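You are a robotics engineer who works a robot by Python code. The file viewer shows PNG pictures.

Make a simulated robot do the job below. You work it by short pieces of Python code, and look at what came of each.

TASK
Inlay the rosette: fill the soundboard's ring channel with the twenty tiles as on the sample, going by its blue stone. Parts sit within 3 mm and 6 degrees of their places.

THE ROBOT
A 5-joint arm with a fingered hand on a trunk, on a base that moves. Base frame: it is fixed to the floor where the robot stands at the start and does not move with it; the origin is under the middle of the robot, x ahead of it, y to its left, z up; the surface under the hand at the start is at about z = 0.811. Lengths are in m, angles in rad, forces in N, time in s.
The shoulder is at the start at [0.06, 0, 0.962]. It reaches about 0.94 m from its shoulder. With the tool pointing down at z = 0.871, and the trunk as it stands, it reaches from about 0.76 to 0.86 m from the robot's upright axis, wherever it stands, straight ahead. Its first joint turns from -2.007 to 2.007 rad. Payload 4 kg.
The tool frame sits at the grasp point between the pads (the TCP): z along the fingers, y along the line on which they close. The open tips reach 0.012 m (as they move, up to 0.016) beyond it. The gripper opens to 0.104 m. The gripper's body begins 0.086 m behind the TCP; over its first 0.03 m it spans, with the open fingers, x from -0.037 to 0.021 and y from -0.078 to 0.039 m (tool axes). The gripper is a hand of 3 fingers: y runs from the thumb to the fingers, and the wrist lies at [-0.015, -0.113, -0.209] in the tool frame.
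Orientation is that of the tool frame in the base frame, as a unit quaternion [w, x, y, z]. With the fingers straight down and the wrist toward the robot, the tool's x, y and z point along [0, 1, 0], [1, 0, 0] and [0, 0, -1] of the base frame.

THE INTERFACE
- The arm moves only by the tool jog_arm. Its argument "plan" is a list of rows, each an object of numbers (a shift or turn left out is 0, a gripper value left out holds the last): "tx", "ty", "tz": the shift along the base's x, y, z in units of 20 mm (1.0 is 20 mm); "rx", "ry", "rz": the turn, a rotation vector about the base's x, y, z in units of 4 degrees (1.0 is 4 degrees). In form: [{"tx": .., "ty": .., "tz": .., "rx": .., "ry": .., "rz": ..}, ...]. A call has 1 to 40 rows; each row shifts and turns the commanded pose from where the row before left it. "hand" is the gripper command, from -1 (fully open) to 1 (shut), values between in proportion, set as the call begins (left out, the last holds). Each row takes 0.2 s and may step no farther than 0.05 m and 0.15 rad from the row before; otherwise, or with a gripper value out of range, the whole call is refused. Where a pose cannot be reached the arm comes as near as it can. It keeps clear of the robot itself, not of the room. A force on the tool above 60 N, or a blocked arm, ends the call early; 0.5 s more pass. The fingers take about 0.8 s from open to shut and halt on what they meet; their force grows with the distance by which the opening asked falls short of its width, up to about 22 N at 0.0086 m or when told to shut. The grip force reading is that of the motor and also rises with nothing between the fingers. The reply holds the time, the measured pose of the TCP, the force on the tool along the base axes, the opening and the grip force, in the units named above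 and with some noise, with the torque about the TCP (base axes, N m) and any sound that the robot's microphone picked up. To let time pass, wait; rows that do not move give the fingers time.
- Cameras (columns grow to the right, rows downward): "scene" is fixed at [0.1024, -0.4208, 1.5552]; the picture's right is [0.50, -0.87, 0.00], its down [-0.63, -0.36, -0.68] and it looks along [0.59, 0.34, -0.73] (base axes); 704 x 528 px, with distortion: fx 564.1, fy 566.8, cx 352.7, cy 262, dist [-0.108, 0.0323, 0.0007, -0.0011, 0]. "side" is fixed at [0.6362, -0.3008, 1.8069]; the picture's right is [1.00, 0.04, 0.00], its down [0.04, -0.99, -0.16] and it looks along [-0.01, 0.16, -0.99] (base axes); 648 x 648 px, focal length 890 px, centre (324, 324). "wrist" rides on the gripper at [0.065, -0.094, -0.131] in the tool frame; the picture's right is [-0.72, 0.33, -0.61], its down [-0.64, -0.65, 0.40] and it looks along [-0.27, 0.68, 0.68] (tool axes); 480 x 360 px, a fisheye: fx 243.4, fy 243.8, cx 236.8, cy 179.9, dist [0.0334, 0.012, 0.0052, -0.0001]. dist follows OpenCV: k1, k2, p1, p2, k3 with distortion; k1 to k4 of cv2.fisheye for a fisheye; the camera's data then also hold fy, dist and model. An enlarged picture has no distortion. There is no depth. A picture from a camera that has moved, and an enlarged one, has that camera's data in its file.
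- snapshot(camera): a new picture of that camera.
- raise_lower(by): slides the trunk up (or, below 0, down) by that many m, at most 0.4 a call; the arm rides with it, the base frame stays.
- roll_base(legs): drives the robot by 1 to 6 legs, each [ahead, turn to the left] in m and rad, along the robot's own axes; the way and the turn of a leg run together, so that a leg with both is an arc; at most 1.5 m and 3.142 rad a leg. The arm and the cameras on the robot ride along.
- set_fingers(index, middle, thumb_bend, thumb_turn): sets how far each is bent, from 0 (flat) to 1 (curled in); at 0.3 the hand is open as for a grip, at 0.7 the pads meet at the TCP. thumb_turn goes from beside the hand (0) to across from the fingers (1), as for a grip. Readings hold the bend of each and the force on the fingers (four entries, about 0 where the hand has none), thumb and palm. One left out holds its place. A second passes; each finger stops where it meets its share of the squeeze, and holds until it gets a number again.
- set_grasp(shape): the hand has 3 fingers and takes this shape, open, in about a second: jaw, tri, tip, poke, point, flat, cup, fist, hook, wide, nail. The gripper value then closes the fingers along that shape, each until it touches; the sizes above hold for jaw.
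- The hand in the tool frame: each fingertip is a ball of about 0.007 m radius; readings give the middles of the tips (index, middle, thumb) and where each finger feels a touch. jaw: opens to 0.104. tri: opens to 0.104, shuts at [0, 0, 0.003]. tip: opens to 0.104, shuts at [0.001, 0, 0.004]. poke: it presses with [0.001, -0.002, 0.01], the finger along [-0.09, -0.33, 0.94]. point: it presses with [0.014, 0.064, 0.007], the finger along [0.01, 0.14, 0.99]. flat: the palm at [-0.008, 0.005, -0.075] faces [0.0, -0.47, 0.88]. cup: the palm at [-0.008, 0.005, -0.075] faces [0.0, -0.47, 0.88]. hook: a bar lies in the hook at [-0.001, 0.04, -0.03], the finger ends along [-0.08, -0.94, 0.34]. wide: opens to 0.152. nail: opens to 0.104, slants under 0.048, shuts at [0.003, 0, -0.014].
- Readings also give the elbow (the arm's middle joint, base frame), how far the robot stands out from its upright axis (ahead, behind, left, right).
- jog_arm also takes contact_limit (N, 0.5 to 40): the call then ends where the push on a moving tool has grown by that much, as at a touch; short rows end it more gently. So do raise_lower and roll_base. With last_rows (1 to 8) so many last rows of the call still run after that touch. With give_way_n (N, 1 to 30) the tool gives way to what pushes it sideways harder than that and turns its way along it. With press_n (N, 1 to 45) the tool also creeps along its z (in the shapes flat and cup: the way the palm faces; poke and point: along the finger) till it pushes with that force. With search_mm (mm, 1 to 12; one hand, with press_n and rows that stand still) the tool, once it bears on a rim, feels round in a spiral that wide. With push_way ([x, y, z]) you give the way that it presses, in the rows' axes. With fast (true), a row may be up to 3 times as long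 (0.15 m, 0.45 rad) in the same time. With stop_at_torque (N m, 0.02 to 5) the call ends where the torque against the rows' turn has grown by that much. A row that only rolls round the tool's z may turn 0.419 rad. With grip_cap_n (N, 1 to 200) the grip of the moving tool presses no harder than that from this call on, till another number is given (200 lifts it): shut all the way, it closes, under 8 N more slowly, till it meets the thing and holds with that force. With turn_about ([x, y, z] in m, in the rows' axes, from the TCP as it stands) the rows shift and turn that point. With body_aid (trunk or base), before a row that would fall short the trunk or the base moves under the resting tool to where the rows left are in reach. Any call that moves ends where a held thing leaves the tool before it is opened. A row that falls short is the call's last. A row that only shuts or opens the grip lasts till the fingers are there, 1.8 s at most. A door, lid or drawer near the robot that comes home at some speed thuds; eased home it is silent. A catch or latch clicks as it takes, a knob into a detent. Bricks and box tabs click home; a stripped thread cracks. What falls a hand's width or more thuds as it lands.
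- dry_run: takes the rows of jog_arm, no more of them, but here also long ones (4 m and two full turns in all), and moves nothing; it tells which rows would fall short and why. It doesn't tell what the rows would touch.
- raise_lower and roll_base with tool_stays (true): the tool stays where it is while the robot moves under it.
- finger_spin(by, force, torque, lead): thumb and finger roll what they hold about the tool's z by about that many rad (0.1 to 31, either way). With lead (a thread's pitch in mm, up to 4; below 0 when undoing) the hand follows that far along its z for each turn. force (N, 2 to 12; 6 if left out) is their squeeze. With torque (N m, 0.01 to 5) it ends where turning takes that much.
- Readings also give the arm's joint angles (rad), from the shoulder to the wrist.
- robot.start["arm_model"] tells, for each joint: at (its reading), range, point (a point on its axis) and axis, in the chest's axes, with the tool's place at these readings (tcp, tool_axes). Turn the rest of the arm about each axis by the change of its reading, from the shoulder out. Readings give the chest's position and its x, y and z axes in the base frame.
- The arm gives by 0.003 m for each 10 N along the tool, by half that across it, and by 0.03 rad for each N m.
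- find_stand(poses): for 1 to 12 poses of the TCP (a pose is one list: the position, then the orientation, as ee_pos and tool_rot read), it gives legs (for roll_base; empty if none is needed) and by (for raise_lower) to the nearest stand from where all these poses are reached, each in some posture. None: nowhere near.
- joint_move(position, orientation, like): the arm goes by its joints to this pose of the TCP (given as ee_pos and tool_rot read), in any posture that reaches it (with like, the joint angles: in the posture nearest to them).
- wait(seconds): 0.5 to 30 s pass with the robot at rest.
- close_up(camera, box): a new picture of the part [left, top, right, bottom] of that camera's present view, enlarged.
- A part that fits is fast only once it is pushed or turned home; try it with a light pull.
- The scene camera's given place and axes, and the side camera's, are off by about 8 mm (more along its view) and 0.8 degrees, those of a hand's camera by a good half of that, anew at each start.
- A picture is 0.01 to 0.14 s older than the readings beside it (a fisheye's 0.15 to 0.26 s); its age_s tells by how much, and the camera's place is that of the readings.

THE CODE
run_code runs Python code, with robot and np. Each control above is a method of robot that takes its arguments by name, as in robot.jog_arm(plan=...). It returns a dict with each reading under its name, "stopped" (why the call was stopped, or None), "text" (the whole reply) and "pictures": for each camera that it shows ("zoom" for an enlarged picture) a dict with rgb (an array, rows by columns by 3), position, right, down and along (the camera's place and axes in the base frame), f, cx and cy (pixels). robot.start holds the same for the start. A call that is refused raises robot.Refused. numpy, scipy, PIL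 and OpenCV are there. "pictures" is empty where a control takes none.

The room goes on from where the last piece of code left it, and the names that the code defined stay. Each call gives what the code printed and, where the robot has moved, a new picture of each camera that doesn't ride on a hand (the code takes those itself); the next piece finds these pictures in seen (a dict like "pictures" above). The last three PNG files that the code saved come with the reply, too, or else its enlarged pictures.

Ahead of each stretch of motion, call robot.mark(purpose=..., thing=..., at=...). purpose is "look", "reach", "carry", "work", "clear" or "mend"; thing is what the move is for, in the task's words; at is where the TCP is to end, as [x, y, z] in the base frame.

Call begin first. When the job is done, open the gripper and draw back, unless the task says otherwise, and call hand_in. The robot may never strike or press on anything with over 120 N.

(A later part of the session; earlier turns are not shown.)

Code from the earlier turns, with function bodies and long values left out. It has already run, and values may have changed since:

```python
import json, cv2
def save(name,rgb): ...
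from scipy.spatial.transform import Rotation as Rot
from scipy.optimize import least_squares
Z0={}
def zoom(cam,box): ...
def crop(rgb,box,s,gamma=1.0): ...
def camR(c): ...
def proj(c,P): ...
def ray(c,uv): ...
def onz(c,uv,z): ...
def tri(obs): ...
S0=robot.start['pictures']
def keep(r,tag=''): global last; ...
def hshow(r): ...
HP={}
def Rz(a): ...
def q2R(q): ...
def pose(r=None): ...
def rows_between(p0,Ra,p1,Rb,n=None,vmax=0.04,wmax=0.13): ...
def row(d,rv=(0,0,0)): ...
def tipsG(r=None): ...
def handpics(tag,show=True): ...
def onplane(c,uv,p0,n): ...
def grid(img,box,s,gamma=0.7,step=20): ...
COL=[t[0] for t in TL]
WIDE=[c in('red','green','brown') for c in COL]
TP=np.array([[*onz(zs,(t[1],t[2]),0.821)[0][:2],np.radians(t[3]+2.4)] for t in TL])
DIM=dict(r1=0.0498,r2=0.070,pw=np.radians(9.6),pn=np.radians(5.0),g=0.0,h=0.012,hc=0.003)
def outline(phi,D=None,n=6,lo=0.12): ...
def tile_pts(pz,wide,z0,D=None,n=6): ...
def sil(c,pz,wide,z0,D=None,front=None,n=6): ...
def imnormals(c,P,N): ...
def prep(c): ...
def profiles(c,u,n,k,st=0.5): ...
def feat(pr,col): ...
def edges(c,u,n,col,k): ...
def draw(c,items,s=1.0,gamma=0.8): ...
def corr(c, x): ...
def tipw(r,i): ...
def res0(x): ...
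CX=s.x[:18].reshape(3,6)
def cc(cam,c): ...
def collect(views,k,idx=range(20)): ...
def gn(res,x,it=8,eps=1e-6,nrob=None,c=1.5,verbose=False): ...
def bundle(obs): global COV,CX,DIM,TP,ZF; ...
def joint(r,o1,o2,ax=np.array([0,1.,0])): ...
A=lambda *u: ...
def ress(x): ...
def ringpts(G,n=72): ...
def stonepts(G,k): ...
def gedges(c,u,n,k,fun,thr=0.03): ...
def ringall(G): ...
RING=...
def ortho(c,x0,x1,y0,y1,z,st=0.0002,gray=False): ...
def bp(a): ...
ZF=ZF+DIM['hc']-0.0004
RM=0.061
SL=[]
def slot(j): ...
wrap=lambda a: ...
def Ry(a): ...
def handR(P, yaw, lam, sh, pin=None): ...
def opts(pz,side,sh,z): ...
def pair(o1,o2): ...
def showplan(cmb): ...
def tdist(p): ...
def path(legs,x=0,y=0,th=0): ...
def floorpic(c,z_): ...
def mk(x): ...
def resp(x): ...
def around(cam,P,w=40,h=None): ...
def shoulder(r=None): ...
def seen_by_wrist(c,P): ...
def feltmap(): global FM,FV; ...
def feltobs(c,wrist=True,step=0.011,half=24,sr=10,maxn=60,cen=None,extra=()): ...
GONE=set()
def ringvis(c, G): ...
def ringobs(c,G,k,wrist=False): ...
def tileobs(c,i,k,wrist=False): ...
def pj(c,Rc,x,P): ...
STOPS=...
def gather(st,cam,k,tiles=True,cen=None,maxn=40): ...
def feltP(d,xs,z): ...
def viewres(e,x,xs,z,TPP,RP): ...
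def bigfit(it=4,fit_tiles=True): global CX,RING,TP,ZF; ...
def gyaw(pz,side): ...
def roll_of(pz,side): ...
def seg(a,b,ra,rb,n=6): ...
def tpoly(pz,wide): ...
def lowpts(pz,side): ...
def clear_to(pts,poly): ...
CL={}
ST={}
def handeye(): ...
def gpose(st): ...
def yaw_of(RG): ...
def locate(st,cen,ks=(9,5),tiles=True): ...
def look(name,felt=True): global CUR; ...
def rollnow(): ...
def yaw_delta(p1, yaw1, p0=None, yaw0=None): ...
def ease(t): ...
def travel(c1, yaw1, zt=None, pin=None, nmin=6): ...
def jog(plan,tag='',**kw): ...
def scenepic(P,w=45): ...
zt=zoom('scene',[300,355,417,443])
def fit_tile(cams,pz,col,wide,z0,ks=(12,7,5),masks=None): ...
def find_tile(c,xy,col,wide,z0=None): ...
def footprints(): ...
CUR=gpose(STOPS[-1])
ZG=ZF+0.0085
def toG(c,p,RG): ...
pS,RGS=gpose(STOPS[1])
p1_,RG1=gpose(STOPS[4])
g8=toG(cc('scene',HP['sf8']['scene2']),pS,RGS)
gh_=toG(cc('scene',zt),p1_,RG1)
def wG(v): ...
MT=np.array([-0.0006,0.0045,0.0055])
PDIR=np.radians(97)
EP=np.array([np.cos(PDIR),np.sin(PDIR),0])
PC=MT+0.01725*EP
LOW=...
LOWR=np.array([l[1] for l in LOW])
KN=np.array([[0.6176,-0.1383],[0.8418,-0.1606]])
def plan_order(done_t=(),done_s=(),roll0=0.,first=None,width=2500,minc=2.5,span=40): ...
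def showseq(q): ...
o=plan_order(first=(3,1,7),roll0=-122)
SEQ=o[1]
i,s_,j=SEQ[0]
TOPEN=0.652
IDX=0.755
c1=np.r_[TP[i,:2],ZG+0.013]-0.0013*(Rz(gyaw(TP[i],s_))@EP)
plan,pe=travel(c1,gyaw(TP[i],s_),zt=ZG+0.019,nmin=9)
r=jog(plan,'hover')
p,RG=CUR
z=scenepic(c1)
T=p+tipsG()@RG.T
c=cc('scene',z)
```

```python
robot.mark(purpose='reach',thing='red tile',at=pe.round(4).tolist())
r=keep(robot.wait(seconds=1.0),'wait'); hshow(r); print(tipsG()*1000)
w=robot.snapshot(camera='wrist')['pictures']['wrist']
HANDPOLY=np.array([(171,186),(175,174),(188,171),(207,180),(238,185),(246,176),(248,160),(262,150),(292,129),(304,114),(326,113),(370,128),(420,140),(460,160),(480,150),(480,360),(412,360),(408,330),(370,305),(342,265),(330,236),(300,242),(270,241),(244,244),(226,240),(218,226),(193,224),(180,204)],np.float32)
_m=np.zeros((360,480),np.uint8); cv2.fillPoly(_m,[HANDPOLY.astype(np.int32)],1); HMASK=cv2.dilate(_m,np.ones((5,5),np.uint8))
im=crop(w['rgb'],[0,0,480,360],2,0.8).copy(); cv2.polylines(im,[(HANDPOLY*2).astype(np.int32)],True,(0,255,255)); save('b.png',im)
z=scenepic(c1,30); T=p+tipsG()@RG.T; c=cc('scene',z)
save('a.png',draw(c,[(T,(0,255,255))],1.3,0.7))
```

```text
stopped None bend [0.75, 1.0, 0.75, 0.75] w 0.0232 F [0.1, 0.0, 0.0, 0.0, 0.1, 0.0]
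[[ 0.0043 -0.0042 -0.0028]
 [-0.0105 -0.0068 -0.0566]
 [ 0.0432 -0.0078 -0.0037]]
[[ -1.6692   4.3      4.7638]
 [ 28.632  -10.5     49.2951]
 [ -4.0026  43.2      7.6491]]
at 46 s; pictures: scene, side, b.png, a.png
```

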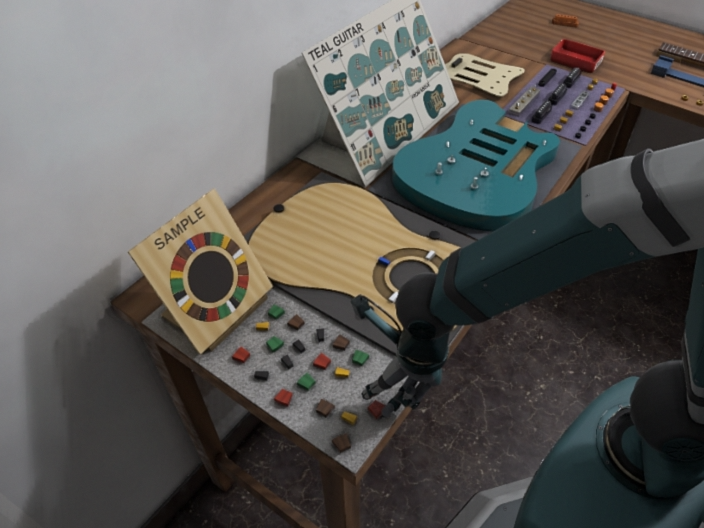

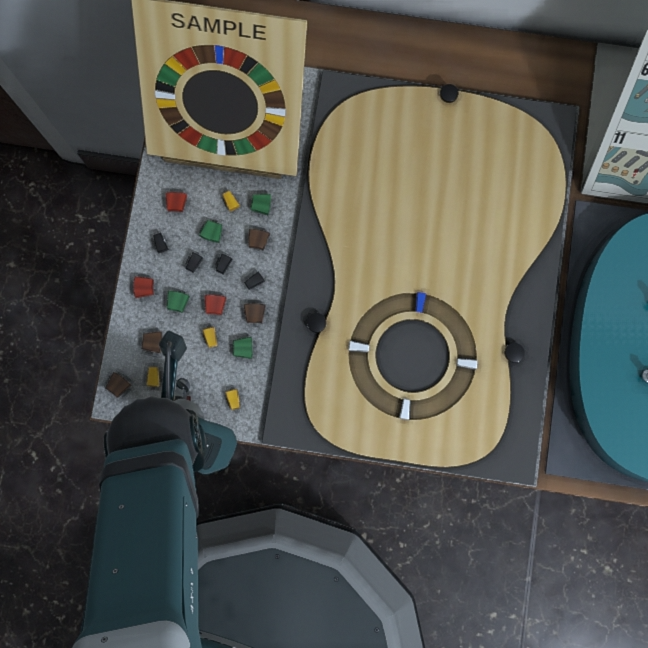

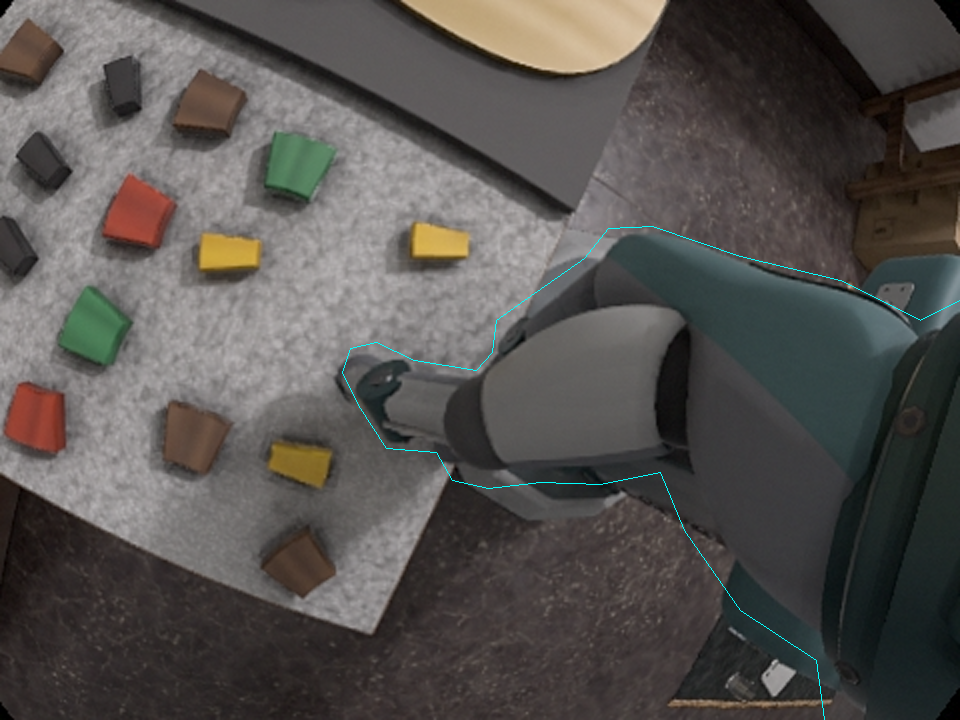

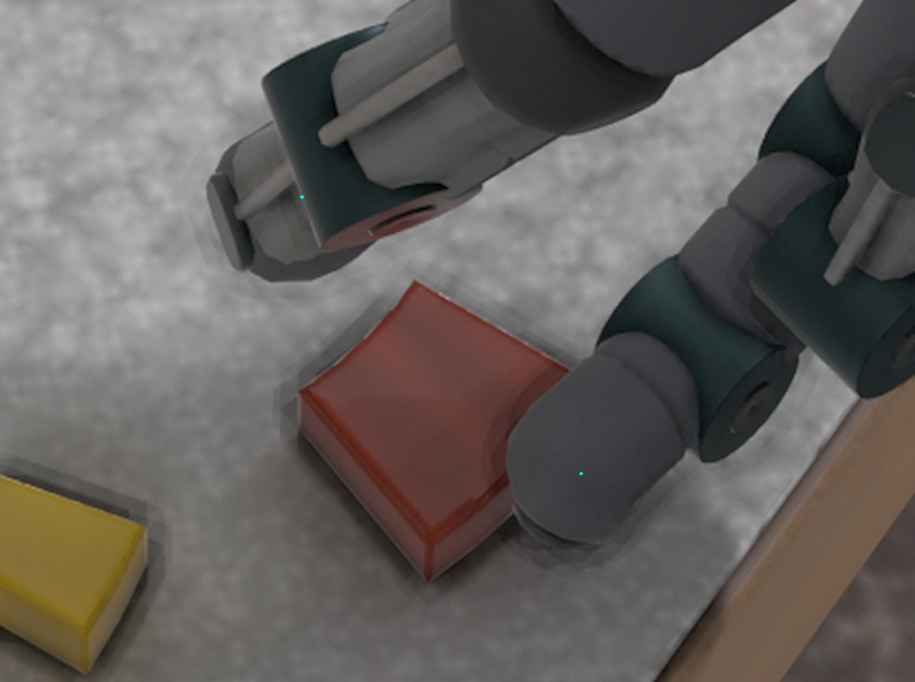

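```python
MT=np.array([-0.00167,0.0043,0.00476]); PDIR=np.radians(93.8); EP=np.array([np.cos(PDIR),np.sin(PDIR),0]); PC=MT+0.01725*EP
def shift_to(c1,yaw1,pin=None):
    pin=PC if pin is None else pin; p,RG=CUR; dy=wrap(yaw1-yaw_of(RG)); return (c1-Rz(dy)@RG@pin)-p,dy
c1=np.r_[TP[i,:2],ZG]-0.0015*(Rz(gyaw(TP[i],s_))@EP); d,dy=shift_to(c1,gyaw(TP[i],s_)); print(d*1000,np.degrees(dy))
plan=[row([d[0],d[1],-0.002],(0,0,dy))]+[row([0,0,(d[2]+0.004)/2])]*2+[row([0,0,-0.0008])]*6
robot.mark(purpose='reach',thing='red tile',at=(CUR[0]+d).round(4).tolist())
r=jog(plan,'touch',contact_limit=1.5); st=look('touch')
p,RG=CUR; T=p+tipsG()@RG.T; print('tips above felt',(T[:,2]-ZF)*1000,'xy err',(p+RG@PC-c1)[:2]*1000,np.degrees(wrap(yaw_of(RG)-gyaw(TP[i],s_)))); print(tipsG()*1000)
z=scenepic(c1,30); c=cc('scene',z)
save('a.png',draw(c,[(T,(0,255,255))]+[(sil(c,TP[k],WIDE[k],ZF)[0],(0,255,255)) for k in range(20)],1.3,0.7))
```

```text
[  1.8569   0.179  -12.0336] 2.9812237416153486
touch t 47.6 F [0.0, -0.2, 0.5] ff [0.3, 0.0, 0.1, 0.0, 0.0, 0.0] roll 2.11 
touch fit (121, 0.36) dx [-0.9 -0.1  1.   1.2  1.9  1.4] reading-located [-0.  -0.  -1.3] tilt [0.02 0.04]
tips above felt [ 6.6223 51.1626  9.4751] xy err [0.6291 0.5634] 0.08595942781113859
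[[ -1.6692   4.3      4.7638]
 [ 28.632  -10.5     49.2951]
 [ -4.0026  43.2      7.6491]]
at 48 s; pictures: scene, side, a.png
```

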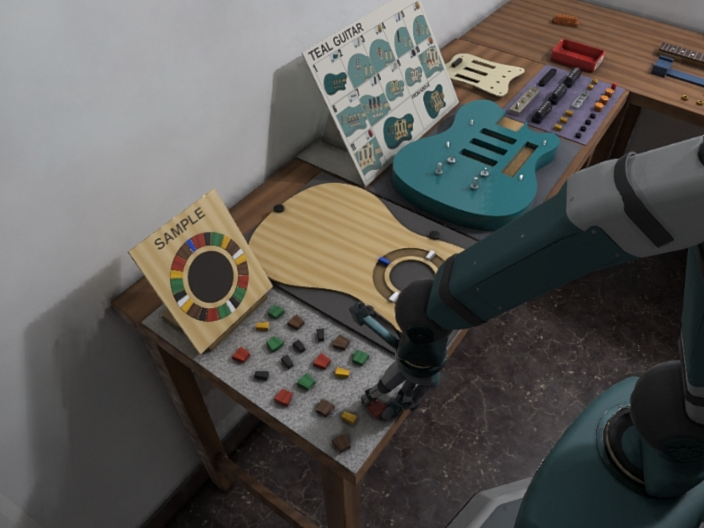

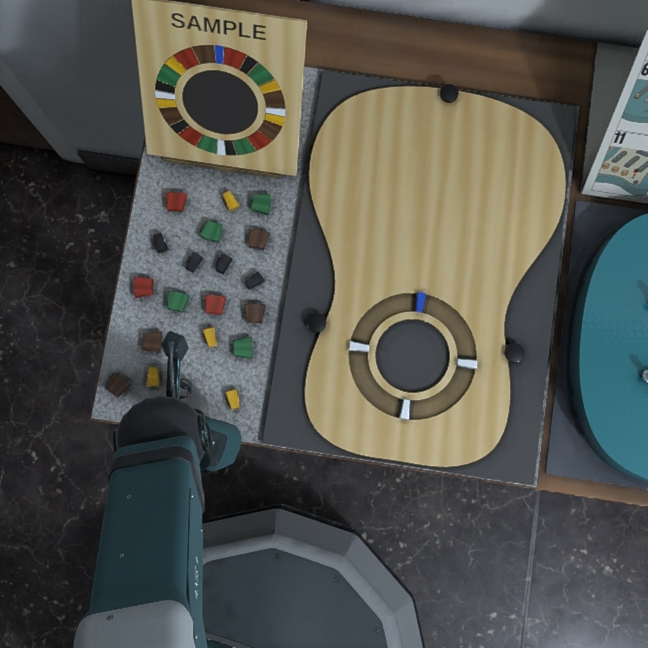

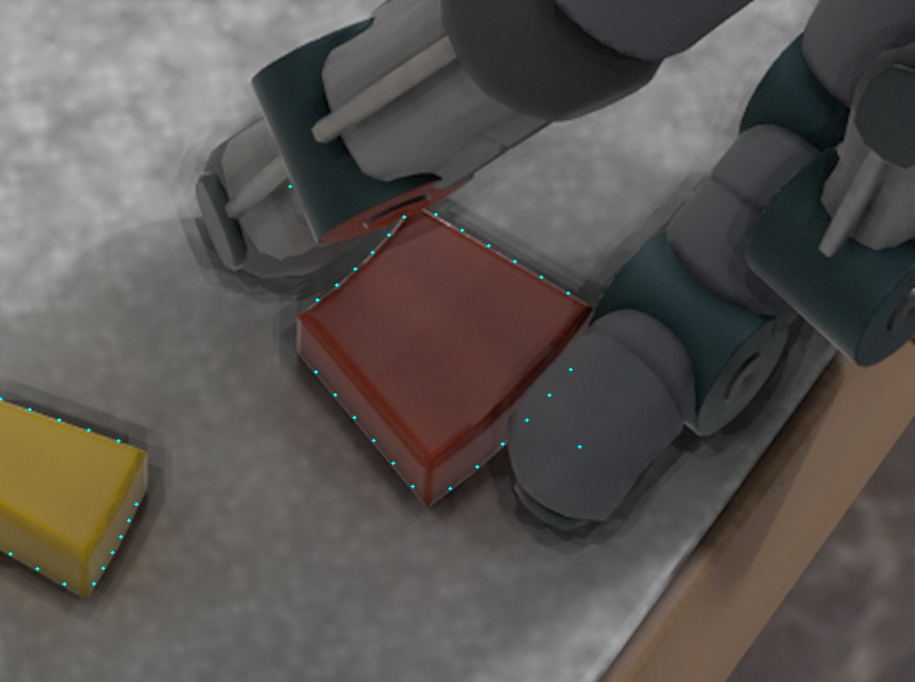

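```python
robot.mark(purpose='reach',thing='red tile',at=(CUR[0]+[0,0,0.002]).round(4).tolist())
r=jog([row([0,0,0.0026])],'rise')
r=keep(robot.set_fingers(thumb_turn=0.70),'close'); print([l for l in r['text'].split('\n') if l.startswith(('touch','finger','grip','bend','wrist_f','mean'))]); print(tipsG()*1000)
st=look('grip')
p,RG=CUR; T=p+tipsG()@RG.T; print('tips above felt',(T[:,2]-ZF)*1000,'xy err',(p+RG@PC-c1)[:2]*1000,np.degrees(wrap(yaw_of(RG)-gyaw(TP[i],s_))))
z=scenepic(c1,30); c=cc('scene',z)
pz,ni,nt=fit_tile([c],TP[i],COL[i],WIDE[i],ZF); print('tile moved',(pz-TP[i])*[1000,1000,57.3],ni,nt)
save('a.png',draw(c,[(T,(0,255,255)),(sil(c,pz,WIDE[i],ZF)[0],(0,255,255))],1.3,0.7))
```

```text
rise t 48.0 F [0.0, 0.0, 0.5] ff [0.1, 0.0, 0.0, 0.0, 0.0, 0.0] roll 2.112 
['wrist_force: [0.3, 0.0, 1.4]', 'mean force: [0.18, -0.1, 0.4]', 'grip_width: 0.0177', 'finger_force: 0.8', 'bend: [0.75, 1.0, 0.43, 0.78]', 'finger forces: [0.8, 0.0, 0.1, 0.0, 1.1, 0.0]', 'fingertips: [[0.0062, -0.0044, -0.0039], [-0.0105, -0.0068, -0.0566], [0.0385, -0.009, -0.002]]', 'touch: [[0.012, -0.0037, -0.002], -, [0.032, -0.0067, 0.0002]]']
[[ -1.1669   6.2      5.7627]
 [ 28.632  -10.5     49.2951]
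 [ -5.9841  38.5      7.0136]]
grip fit (127, 0.32) dx [-0.9 -0.1 -1.2  0.9  1.   1.1] reading-located [-0.3  0.3 -0.5] tilt [-0.02 -0.04]
tips above felt [ 8.7034 52.2248  9.9785] xy err [0.4848 0.505 ] 0.08447385902565542
tile moved [ 0.4301  1.0946 -6.7891] 7 14
at 49 s; pictures: scene, side, a.png
```

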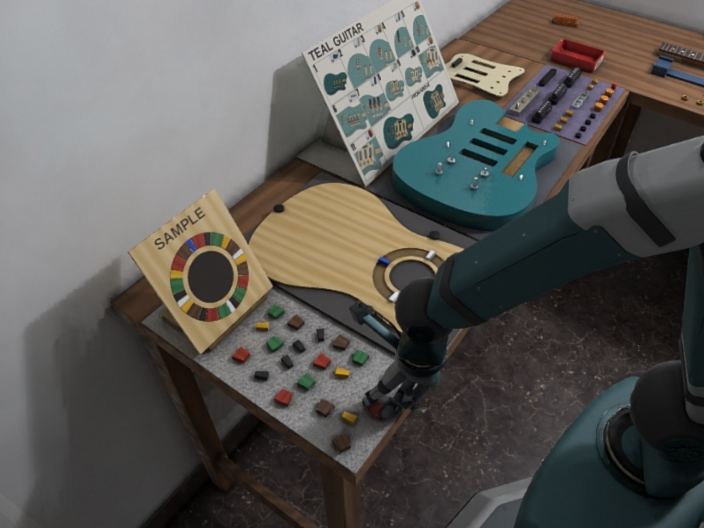

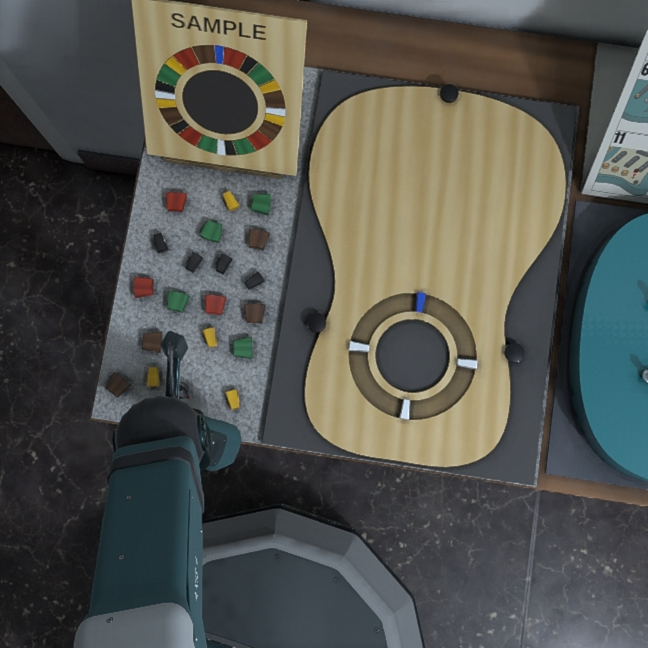

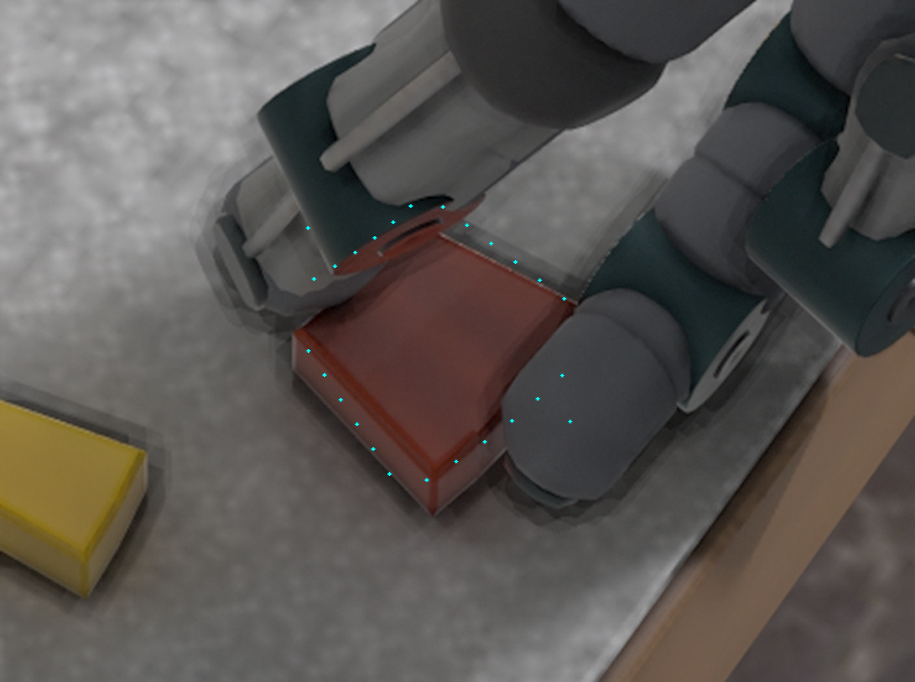

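```python
def handcaps(r=None):
    T=tipsG(r); I,M,Th=T; IP=Th+[-.002,-.008,.0205]
    return [(I+[-.001,0,0],A(.0145,.005,.0085),.0085),(A(.0145,.005,.0085),A(.0145,.005,.0085),.0112),(A(.0145,.005,.0085),A(.0365,.0075,.014),.009),(A(.0365,.0075,.014),A(.0365,.0075,.014),.0125),(A(.0365,.0075,.014),A(.058,.012,.045),.011),
     (A(.035,-.0093,.0125),A(.035,-.0093,.0125),.0128),(A(.035,-.0093,.0125),A(.058,-.016,.045),.011),(A(.035,-.0093,.0125),A(.018,-.01,.032),.009),(A(.018,-.01,.032),A(.018,-.01,.032),.012),(A(.018,-.01,.032),M,.0085),
     (Th,IP,.0095),(IP,IP,.0135),(IP,A(.003,.022,.056),.0105),(A(.003,.022,.056),A(.015,.003,.095),.015),(A(.055,.008,.058),A(.035,-.005,.11),.022),(A(.055,-.018,.058),A(.035,-.02,.11),.022),(A(.0355,-.015,.15),A(.0355,-.015,.25),.048),(A(.004,.068,.165),A(.004,.068,.165),.02),(A(.004,.068,.165),A(.03,.0,.14),.012)]
def hidden(camG,PG,caps,grow=0.0):
    d=camG-PG; d/=np.linalg.norm(d,axis=1)[:,None]; hid=np.zeros(len(PG),bool)
    for a,b,rad in caps:
        for t in np.linspace(0,1,max(1,int(np.linalg.norm(b-a)/0.003)+1)):
            v=a+(b-a)*t-PG; s=np.maximum((v*d).sum(1),0); hid|=np.linalg.norm(v-s[:,None]*d,axis=1)<rad+grow
    return hid
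def tile_model(wide,n=10):
    P,N=outline(DIM['pw'] if wide else DIM['pn'],None,n,lo=0.08); return np.c_[P,np.zeros(len(P))],np.c_[N,np.zeros(len(N))]
def corners(wide):
    a=DIM['pw'] if wide else DIM['pn']; return np.array([[r_*np.cos(a)-RM,s*r_*np.sin(a),0] for r_,s in((DIM['r2'],1),(DIM['r1'],1),(DIM['r1'],-1),(DIM['r2'],-1))])
def tR(x): return Rz(x[3])@Rot.from_rotvec([x[4],x[5],0]).as_matrix()    # x: top centre (3), yaw, tilt about u, tilt about v
def sil6(campos,x,wide):
    # silhouette samples in the tile's own frame (top face at z=0): points, outward normals, tangents
    P,N=tile_model(wide); cl=tR(x).T@(campos-x[:3]); fr=((cl-P)*N).sum(1)>0; P=P-np.outer(fr,[0,0,DIM['h']-DIM['hc']]); Tn=np.cross([0,0,1.],N)
    a=DIM['pw'] if wide else DIM['pn']; ca,sa=np.cos(a),np.sin(a); K=corners(wide)
    nn=[((ca,sa,0),(-sa,ca,0)),((-ca,-sa,0),(-sa,ca,0)),((-ca,sa,0),(-sa,-ca,0)),((ca,-sa,0),(-sa,-ca,0))]
    for k,(n1,n2) in zip(K,nn):
        v=cl-k
        if (v@n1>0)!=(v@n2>0) and np.hypot(v[0],v[1])>0.4*v[2]:
            for t in(0.3,0.5,0.7): P=np.vstack([P,k-[0,0,t*DIM['h']]]); N=np.vstack([N,(np.array(n1)+n2)/1.414]); Tn=np.vstack([Tn,[0,0,1.]])
    return P,N,Tn
def nrm2(c,P,N,Tn):
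    u=proj(c,P); t=proj(c,P+1e-4*Tn)-u; t/=np.linalg.norm(t,axis=1)[:,None]; n=np.c_[t[:,1],-t[:,0]]; o=proj(c,P+1e-4*N)-u
    return u,n*np.sign((n*o).sum(1))[:,None]
def fit6(cams,x0,sig,col,wide,vis,ks=(18,10,6,5),fe=None):
    x=np.array(x0,float); x0=x.copy()
    for k in ks:
        ob=[]
        for c in cams:
            P,N,Tn=sil6(c['position'],x,wide); R_=tR(x); Pw=x[:3]+P@R_.T; u,n=nrm2(c,Pw,N@R_.T,Tn@R_.T)
            kk=max(3.5,k*c['f']/np.linalg.norm(c['position']-x[:3])/4500)
            d,ok=(fe or edges)(c,u,n,col,kk); ok&=vis(c,Pw); ob.append((c,P[ok],(u+d[:,None]*n)[ok],n[ok]))
        def res(y):
            o=np.concatenate([((proj(c,y[:3]+P@tR(y).T)-E)*n).sum(1) for c,P,E,n in ob if len(P)]+[np.zeros(0)])/max(1,k/6); res.n=len(o); return np.r_[o,(y-x0)/sig]
        res(x); x,f,C=gn(res,x,it=4,nrob=res.n,c=1.2)
    return x,int((abs(f[:res.n])<1.5).sum()),res.n,np.sqrt(np.diag(C)),ob
def drawfit(c,x,wide,ob=None,s=1.3,gamma=0.7):
    P,_=tile_model(wide); Pw=x[:3]+P@tR(x).T; S_=sil6(c['position'],x,wide)[0]
    im=draw(c,[(Pw,(255,255,255)),(x[:3]+S_@tR(x).T,(0,255,255))],s,gamma)
    for c2,P,E,n in ob or []:
        if c2 is c:
            for u in E: cv2.circle(im,(int((u[0]+.5)*s),int((u[1]+.5)*s)),4,(255,0,255),1,cv2.LINE_AA)
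    return im
def toG6(x,cur=None):
    p,RG=cur or CUR; R_=RG.T@tR(x); y=yaw_of(R_); return np.r_[RG.T@(x[:3]-p),y,Rot.from_matrix(Rz(y).T@R_).as_rotvec()[:2]]
def toW6(g,cur=None):
    p,RG=cur or CUR; R_=RG@tR(g); y=yaw_of(R_); return np.r_[p+RG@g[:3],y,Rot.from_matrix(Rz(y).T@R_).as_rotvec()[:2]]
def handvis(c,Pw,grow=0.0):
    p,RG=CUR; return ~hidden(RG.T@(c['position']-p),(Pw-p)@RG,handcaps(),grow)
cw=corr(zoom('wrist',[175,165,255,245]),CX[2]+STOPS[-1]['dx'])
x0=np.r_[TP[i,:2],ZF+DIM['h'],TP[i,2],0,0]
x,ni,nt,sg,ob=fit6([c],x0,A(.003,.003,.0001,.15,.005,.005),COL[i],WIDE[i],handvis); print((x-x0)*[1000,1000,1000,57.3,57.3,57.3],ni,nt,sg*[1000,1000,1000,57.3,57.3,57.3])
HOLD=toG6(x); print('in hand',HOLD*[1000,1000,1000,57.3,57.3,57.3])
save('a.png',drawfit(c,x,WIDE[i],ob)); save('b.png',drawfit(cw,x,WIDE[i],None,2))
```

```text
[ 0.7099  0.4284 -0.0011 -9.5119  0.0097  0.0081] 4 14 [0.0964 0.1197 0.1    0.6112 0.2864 0.2864]
in hand [ -2.6726  23.006    5.7444 -95.8027   0.0111  -0.0354]
at 49 s; pictures: a.png, b.png
```

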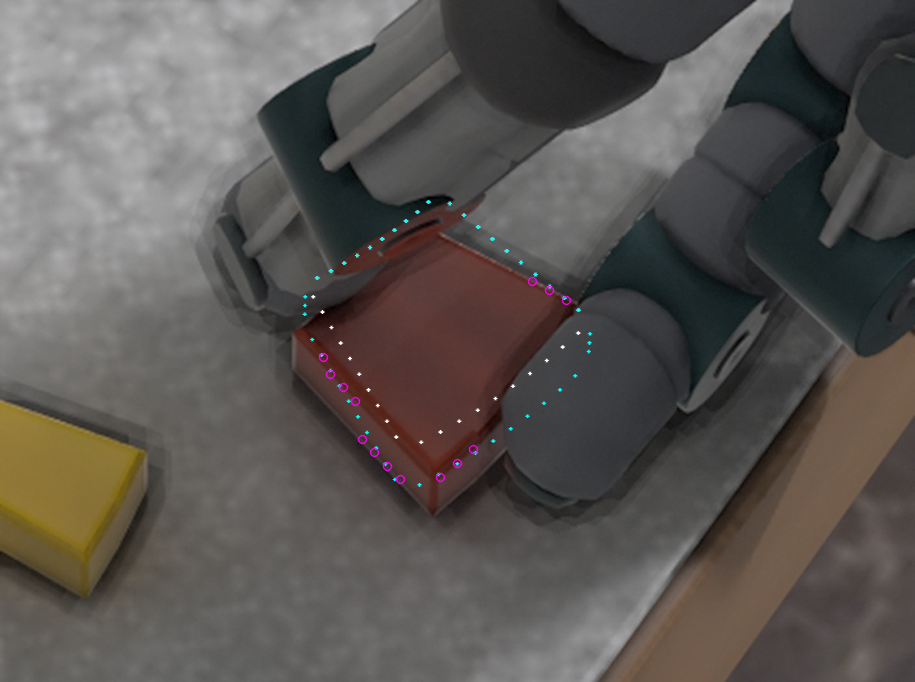

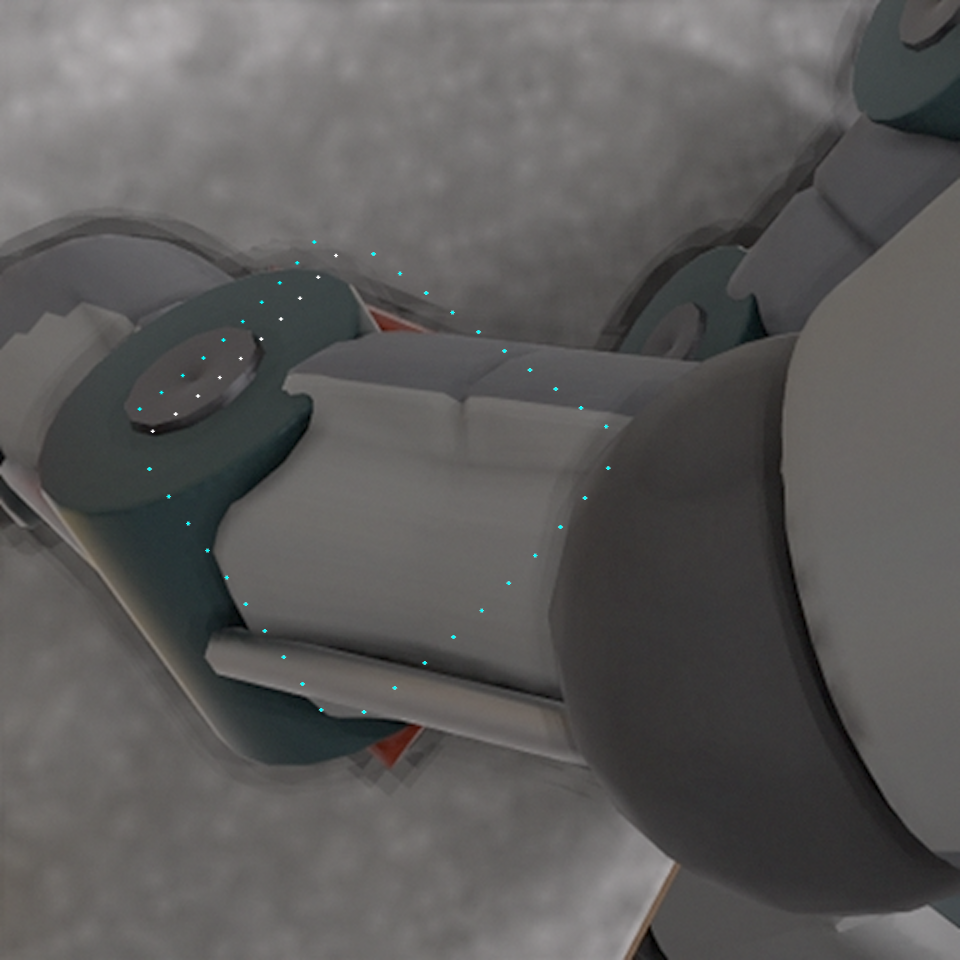

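```python
def feat2(pr,col):
    R_,G_,B_=pr[...,0],pr[...,1],pr[...,2]; m=pr.mean(-1)+0.05
    if col=='black': return -np.log(m)*1.5
    f={'red':(R_-G_)/m/0.13,'green':(G_-R_)/m/0.10,'yellow':(R_-B_)/m/0.25,'brown':(R_-B_)/m/0.10}[col]
    return np.tanh(np.maximum(f,-0.2))
def edges2(c,u,n,col,k):
    s,pr,ok=profiles(c,u,n,k); f=feat2(pr,col); g=-(f[:,4:]-f[:,:-4]); ss=s[2:-2]
    i=np.clip(g.argmax(1),1,len(ss)-2); a=np.arange(len(u)); y0,y1,y2=g[a,i-1],g[a,i],g[a,i+1]
    d=ss[i]+0.5*np.clip(0.5*(y0-y2)/np.minimum(y0-2*y1+y2,-1e-9),-1,1)
    return d,ok&(y1>0.1)&(abs(d)<k-1.5)
x,ni,nt,sg,ob=fit6([c],x0,A(.003,.003,.0001,.15,.005,.005),COL[i],WIDE[i],handvis,ks=(24,14,8,5),fe=edges2); print((x-x0)*[1000,1000,1000,57.3,57.3,57.3],ni,nt,sg*[1000,1000,1000,57.3,57.3,57.3])
HOLD=toG6(x); print('in hand',HOLD*[1000,1000,1000,57.3,57.3,57.3])
save('a.png',drawfit(c,x,WIDE[i],ob)); save('b.png',drawfit(cw,x,WIDE[i],None,2))
```

```text
[-0.8634  0.588   0.0007  3.1825  0.0311  0.0064] 19 22 [0.0756 0.1003 0.0999 0.4144 0.2854 0.2855]
in hand [ -4.2188  22.674    5.7465 -83.1083   0.0228  -0.0363]
at 49 s; pictures: a.png, b.png
```

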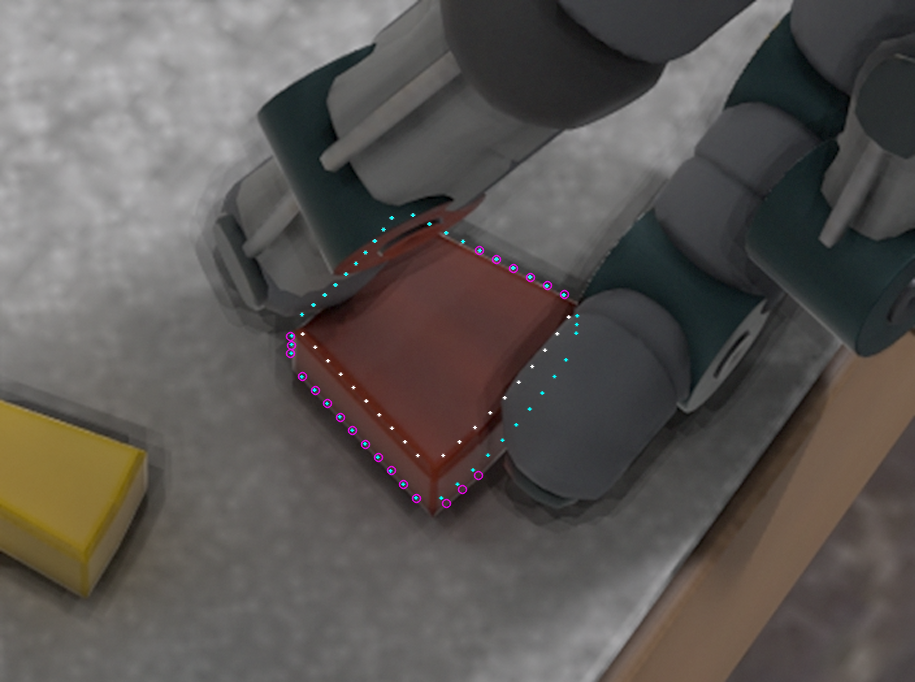

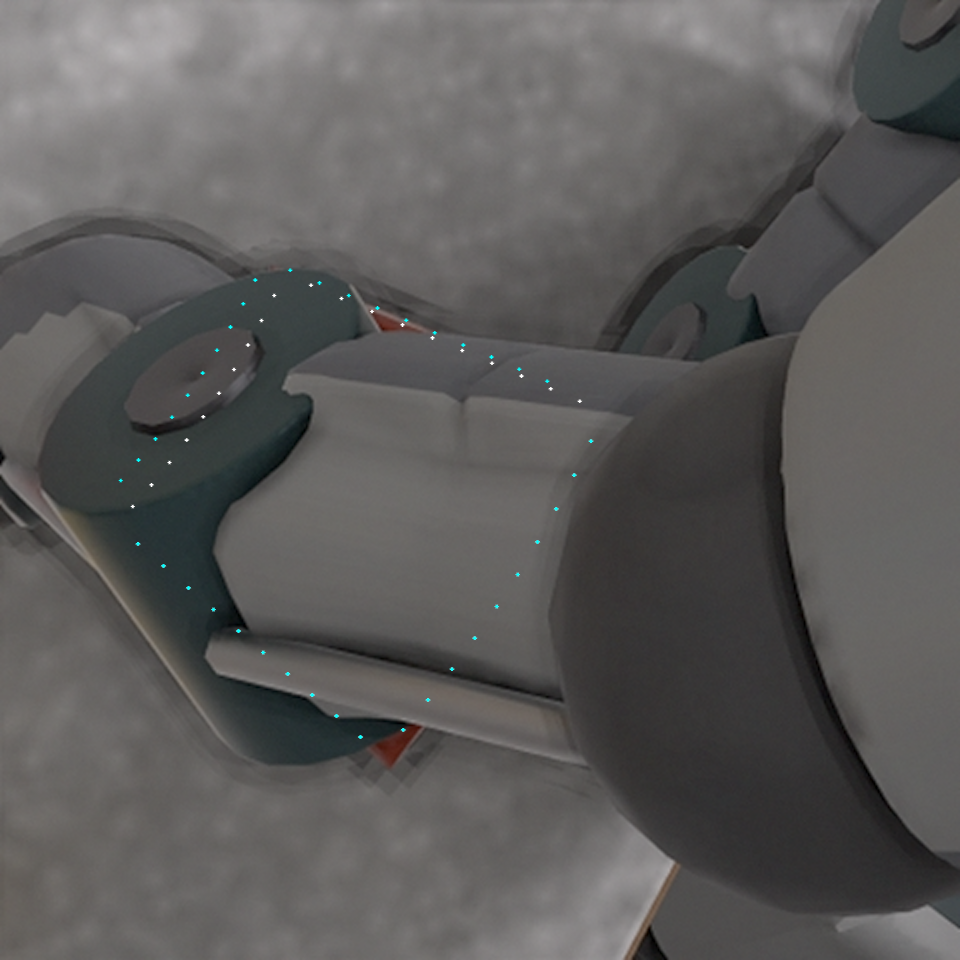

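```python
def wrist_corner(cw,x,col,wide):
    # the tile corner that peeps out beside the thumb
    K=corners(wide); Kw=x[:3]+K@tR(x).T; p,RG=CUR; KG=(Kw-p)@RG; k=int(np.argmin(KG[:,0]+KG[:,1])); u=proj(cw,Kw)
    a,b=u[(k+1)%4]-u[k],u[k-1]-u[k]; a/=np.linalg.norm(a); b/=np.linalg.norm(b); o=-(a+b)/np.linalg.norm(a+b)
    f=feat2(prep(cw),col); Y,X=np.mgrid[:f.shape[0],:f.shape[1]]; m=(f>0.55)&(np.hypot(X-u[k,0],Y-u[k,1])<26)
    if col=='black' or m.sum()<40: return None
    sc_=(X*o[0]+Y*o[1])[m]; top=sc_>sc_.max()-2.0; return K[k],np.array([X[m][top].mean(),Y[m][top].mean()])+1.8*o
def fit6(cams,x0,sig,col,wide,vis,ks=(24,14,8,5),cw=None,radial=None,start=None):
    x0=np.array(x0,float); x=np.r_[x0 if start is None else start,0.]
    for k in ks:
        ob=[]
        for c in cams:
            P,N,Tn=sil6(c['position'],x,wide); R_=tR(x); Pw=x[:3]+P@R_.T; u,n=nrm2(c,Pw,N@R_.T,Tn@R_.T)
            kk=max(3.5,k*c['f']/np.linalg.norm(c['position']-x[:3])/4500)
            d,ok=edges2(c,u,n,col,kk); ok&=vis(c,Pw); ob.append((c,P[ok],(u+d[:,None]*n)[ok],n[ok]))
        wc=wrist_corner(cw,x,col,wide) if cw is not None else None
        def res(y):
            o=[((proj(c,y[:3]+P@tR(y).T)-E)*n).sum(1)+y[6] for c,P,E,n in ob if len(P)]
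            if wc: o.append((proj(cw,y[:3]+tR(y)@wc[0])[0]-wc[1])/1.2)
            o=np.concatenate(o+[np.zeros(0)])/max(1,k/6); res.n=len(o)
            return np.r_[o,(y[:6]-x0)/sig,y[6]/0.8,[((y[:3]-radial[0])@radial[1])/radial[2]] if radial else []]
        res(x); x,f,C=gn(res,x,it=4,nrob=res.n,c=2.0)
    fit6.info=dict(inl=int((abs(f[:res.n])<1.5).sum()),n=res.n,bias=round(x[6],2),corner=None if not wc else (f[res.n-2:res.n]*1.2).round(1).tolist(),sd=(np.sqrt(np.diag(C))[:6]*U6).round(2).tolist())
    return x[:6],ob
U6=np.array([1000,1000,1000,57.3,57.3,57.3])
x,ob=fit6([c],x0,A(.003,.003,.0001,.15,.005,.005),COL[i],WIDE[i],handvis,cw=cw); print((x-x0)*U6,fit6.info)
HOLD=toG6(x); T_=tipsG(); print('in hand',HOLD*U6,'tips mid',(T_[0]+T_[2])/2*1000,np.degrees(np.arctan2(*(T_[2]-T_[0])[[1,0]])))
save('c.png',drawfit(c,x,WIDE[i],ob,1.0))
GONE.add(i)
def slot_pose(j,zfoot): s=slot(j); return np.r_[s[:2],RING['z']+zfoot+DIM['h']],s[2]-HOLD[3]
c1,y1=slot_pose(j,0.007); plan,pe=travel(c1,y1,zt=0.848,pin=HOLD[:3]); print(len(plan),robot.dry_run(plan=plan)['text'].split('\n')[0])
robot.mark(purpose='carry',thing='red tile',at=pe.round(4).tolist())
r=jog(plan,'carry'); print(tipsG()*1000,r.get('touch')); st=look('slot%d'%j,felt=False)
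p,RG=CUR; print('error',(p+RG@HOLD[:3]-c1)*1000,np.degrees(wrap(yaw_of(RG)-y1)))
c=cc('scene',scenepic(c1-[0,0,.005],30)); cw=corr(zoom('wrist',[175,165,255,245]),CX[2]+STOPS[-1]['dx'])
x0=toW6(HOLD); x,ob=fit6([c],x0,A(.001,.001,.0005,.05,.03,.03),COL[i],WIDE[i],handvis,cw=cw,ks=(14,8,5)); print('in hand now',toG6(x)*U6,fit6.info)
save('a.png',drawfit(c,x,WIDE[i],ob)); save('b.png',drawfit(cw,x,WIDE[i],None,1.5))
```

```text
[-1.0301 -0.0014  0.0541  3.2897  0.0337  0.0337] {'inl': 18, 'n': 24, 'bias': np.float64(0.8), 'corner': [-0.6, -4.9], 'sd': [0.07, 0.08, 0.1, 0.4, 0.28, 0.28]}
in hand [ -4.1961  22.062    5.8004 -83.0011   0.0254  -0.0089] tips mid [-3.5755 22.35    6.3881] 98.48248249369382
13 every row is in reach
carry t 50.3 F [0.1, 0.0, 1.2] ff [0.0, 0.0, 0.0, 0.0, 0.0, 0.0] roll 2.11 ['stopped in row 3: the held thing left the tool; the commanded pose is now the measured one']
[[ -1.0685   5.3      5.0624]
 [ 28.632  -10.5     49.2951]
 [ -1.8289  35.2      4.8842]] None
slot7 fit (82, 0.19) dx [-0.2  0.1  0.8 -0.7  1.1  1.5] reading-located [ 0.2 -1.1  0.1] tilt [ 0.02 -0.14]
error [-296.7735  -18.1431  -10.6235] -49.86016929864389
in hand now [ -4.1961  22.062    5.8004 -83.0011   0.0254  -0.0089] {'inl': 0, 'n': 0, 'bias': np.float64(0.0), 'corner': None, 'sd': [1.0, 1.0, 0.5, 2.86, 1.72, 1.72]}
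at 50 s; pictures: scene, side, c.png, a.png, b.png
```

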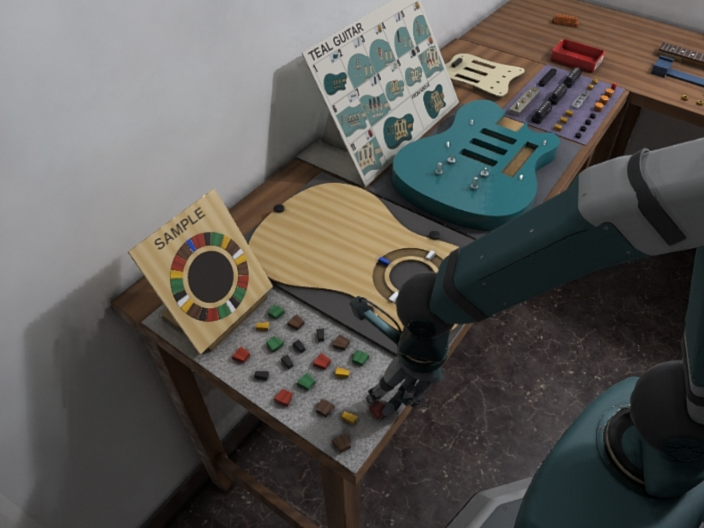

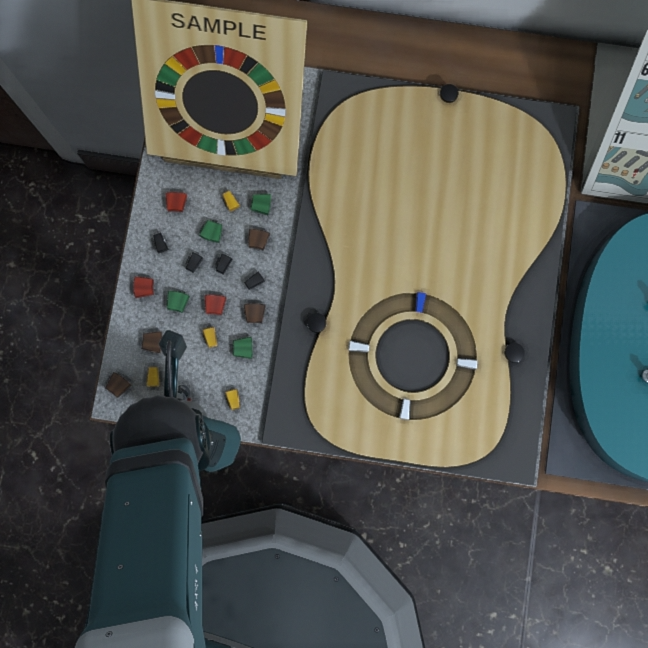

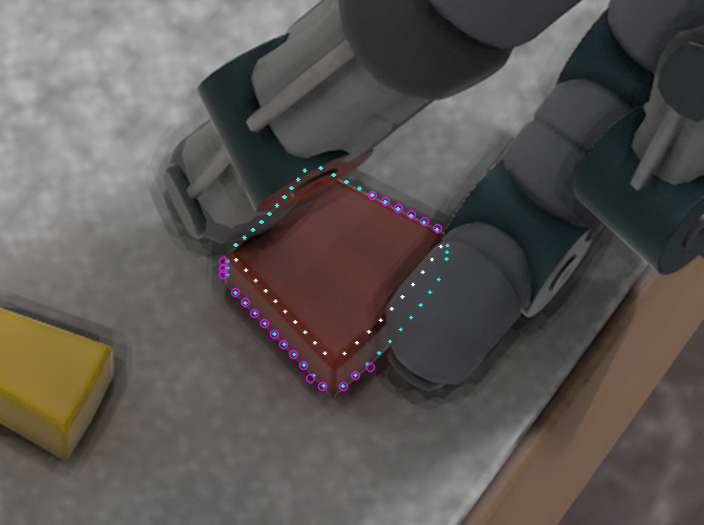

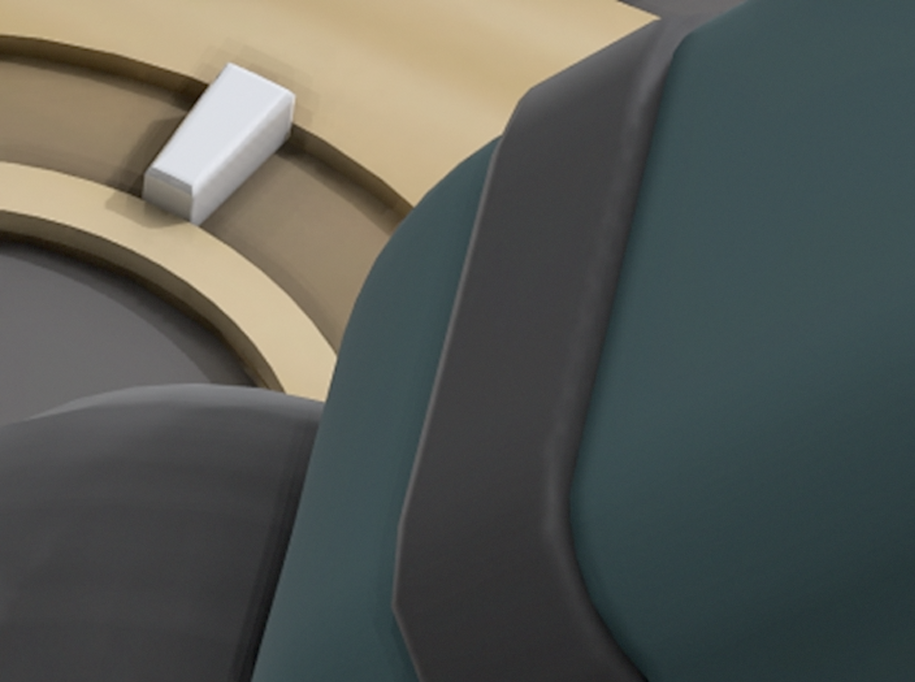

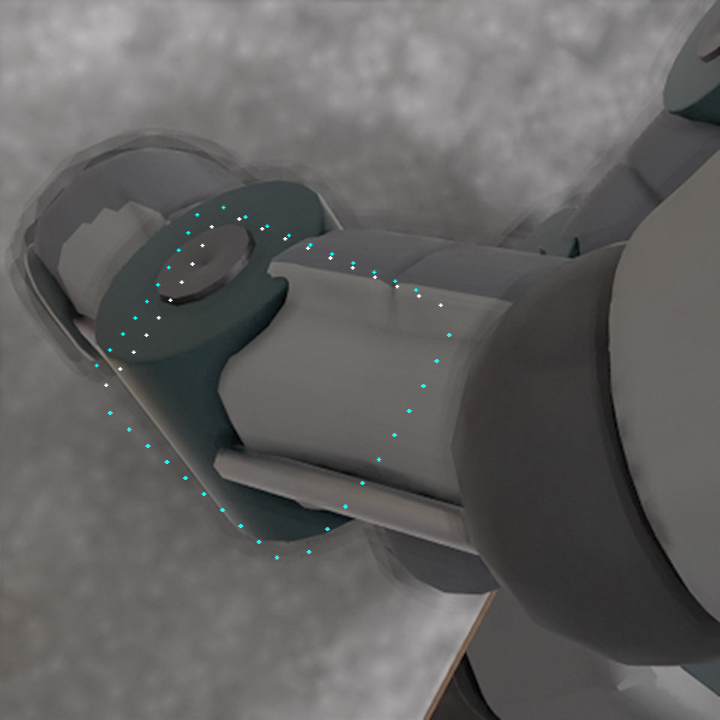

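```python
GONE.discard(i); STOPS.pop(); st=look('lost')
p,RG=CUR; T=p+tipsG()@RG.T; print('tips above felt',(T[:,2]-ZF)*1000); print(last['text'])
c=cc('scene',scenepic(np.r_[TP[i,:2],ZF+.008],30))
x0=np.r_[TP[i,:2],ZF+DIM['h'],TP[i,2],0,0]
x,ob=fit6([c],x0,A(.003,.003,.0001,.15,.005,.005),COL[i],WIDE[i],handvis); print((x-x0)*U6,fit6.info)
save('a.png',drawfit(c,x,WIDE[i],ob))
# the tile's edge, much enlarged
zz=around('scene',np.r_[TP[14,:2],ZF+.004],14); save('b.png',crop(zz['rgb'],[0,0,704,525],1.2,0.8))
```

```text
lost fit (129, 0.31) dx [-0.2 -0.   0.7 -0.7  1.1  1.5] reading-located [ 0.2 -1.1  0.2] tilt [ 0.03 -0.14]
tips above felt [17.2748 61.4339 17.1645]
clock: 50.3
ee_pos: [0.4671, -0.2587, 0.8173]
tool_rot: [-0.257, 0.766, 0.559, -0.186]
wrist_force: [0.1, 0.0, 1.2]
wrist_torque: [0.03, 0.0, 0.04]
grip_width: 0.0156
finger_force: 0.1
shape: fingers
bend: [0.75, 1.0, 0.75, 0.8]
finger forces: [0.0, 0.0, 0.0, 0.0, 0.0, 0.0]
fingertips: [[0.0053, -0.0039, -0.0034], [-0.0105, -0.0068, -0.0566], [0.0352, -0.0044, -0.0028]]
joint angles: [-0.503, 0.07, 0.0, 2.361, 0.0, 0.71, 2.11]
elbow: [0.5564, -0.5379, 1.2969]
joints allow a turn about the tool's z of: [0.0, 0.0]
trunk travel left (down, up): [-0.475, 0.515]
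robot x, y, heading: [0.5526, -0.6538, 1.302]
stands out: [0.44, 0.286, 0.326, 0.326]
chest position: [0.552, -0.6535, 0.9632]
chest axes: [[0.2694, 0.963, 0.0004], [-0.963, 0.2694, 0.0001], [0.0, -0.0004, 1.0]]
stops so far: 1
stopped in row 3: the held thing left the tool; the commanded pose is now the measured one
[ 0.2561 -2.2376  0.0011 -0.784   0.0739  0.0383] {'inl': 17, 'n': 23, 'bias': np.float64(0.51), 'corner': None, 'sd': [0.07, 0.08, 0.1, 0.45, 0.28, 0.28]}
at 50 s; pictures: a.png, b.png
```

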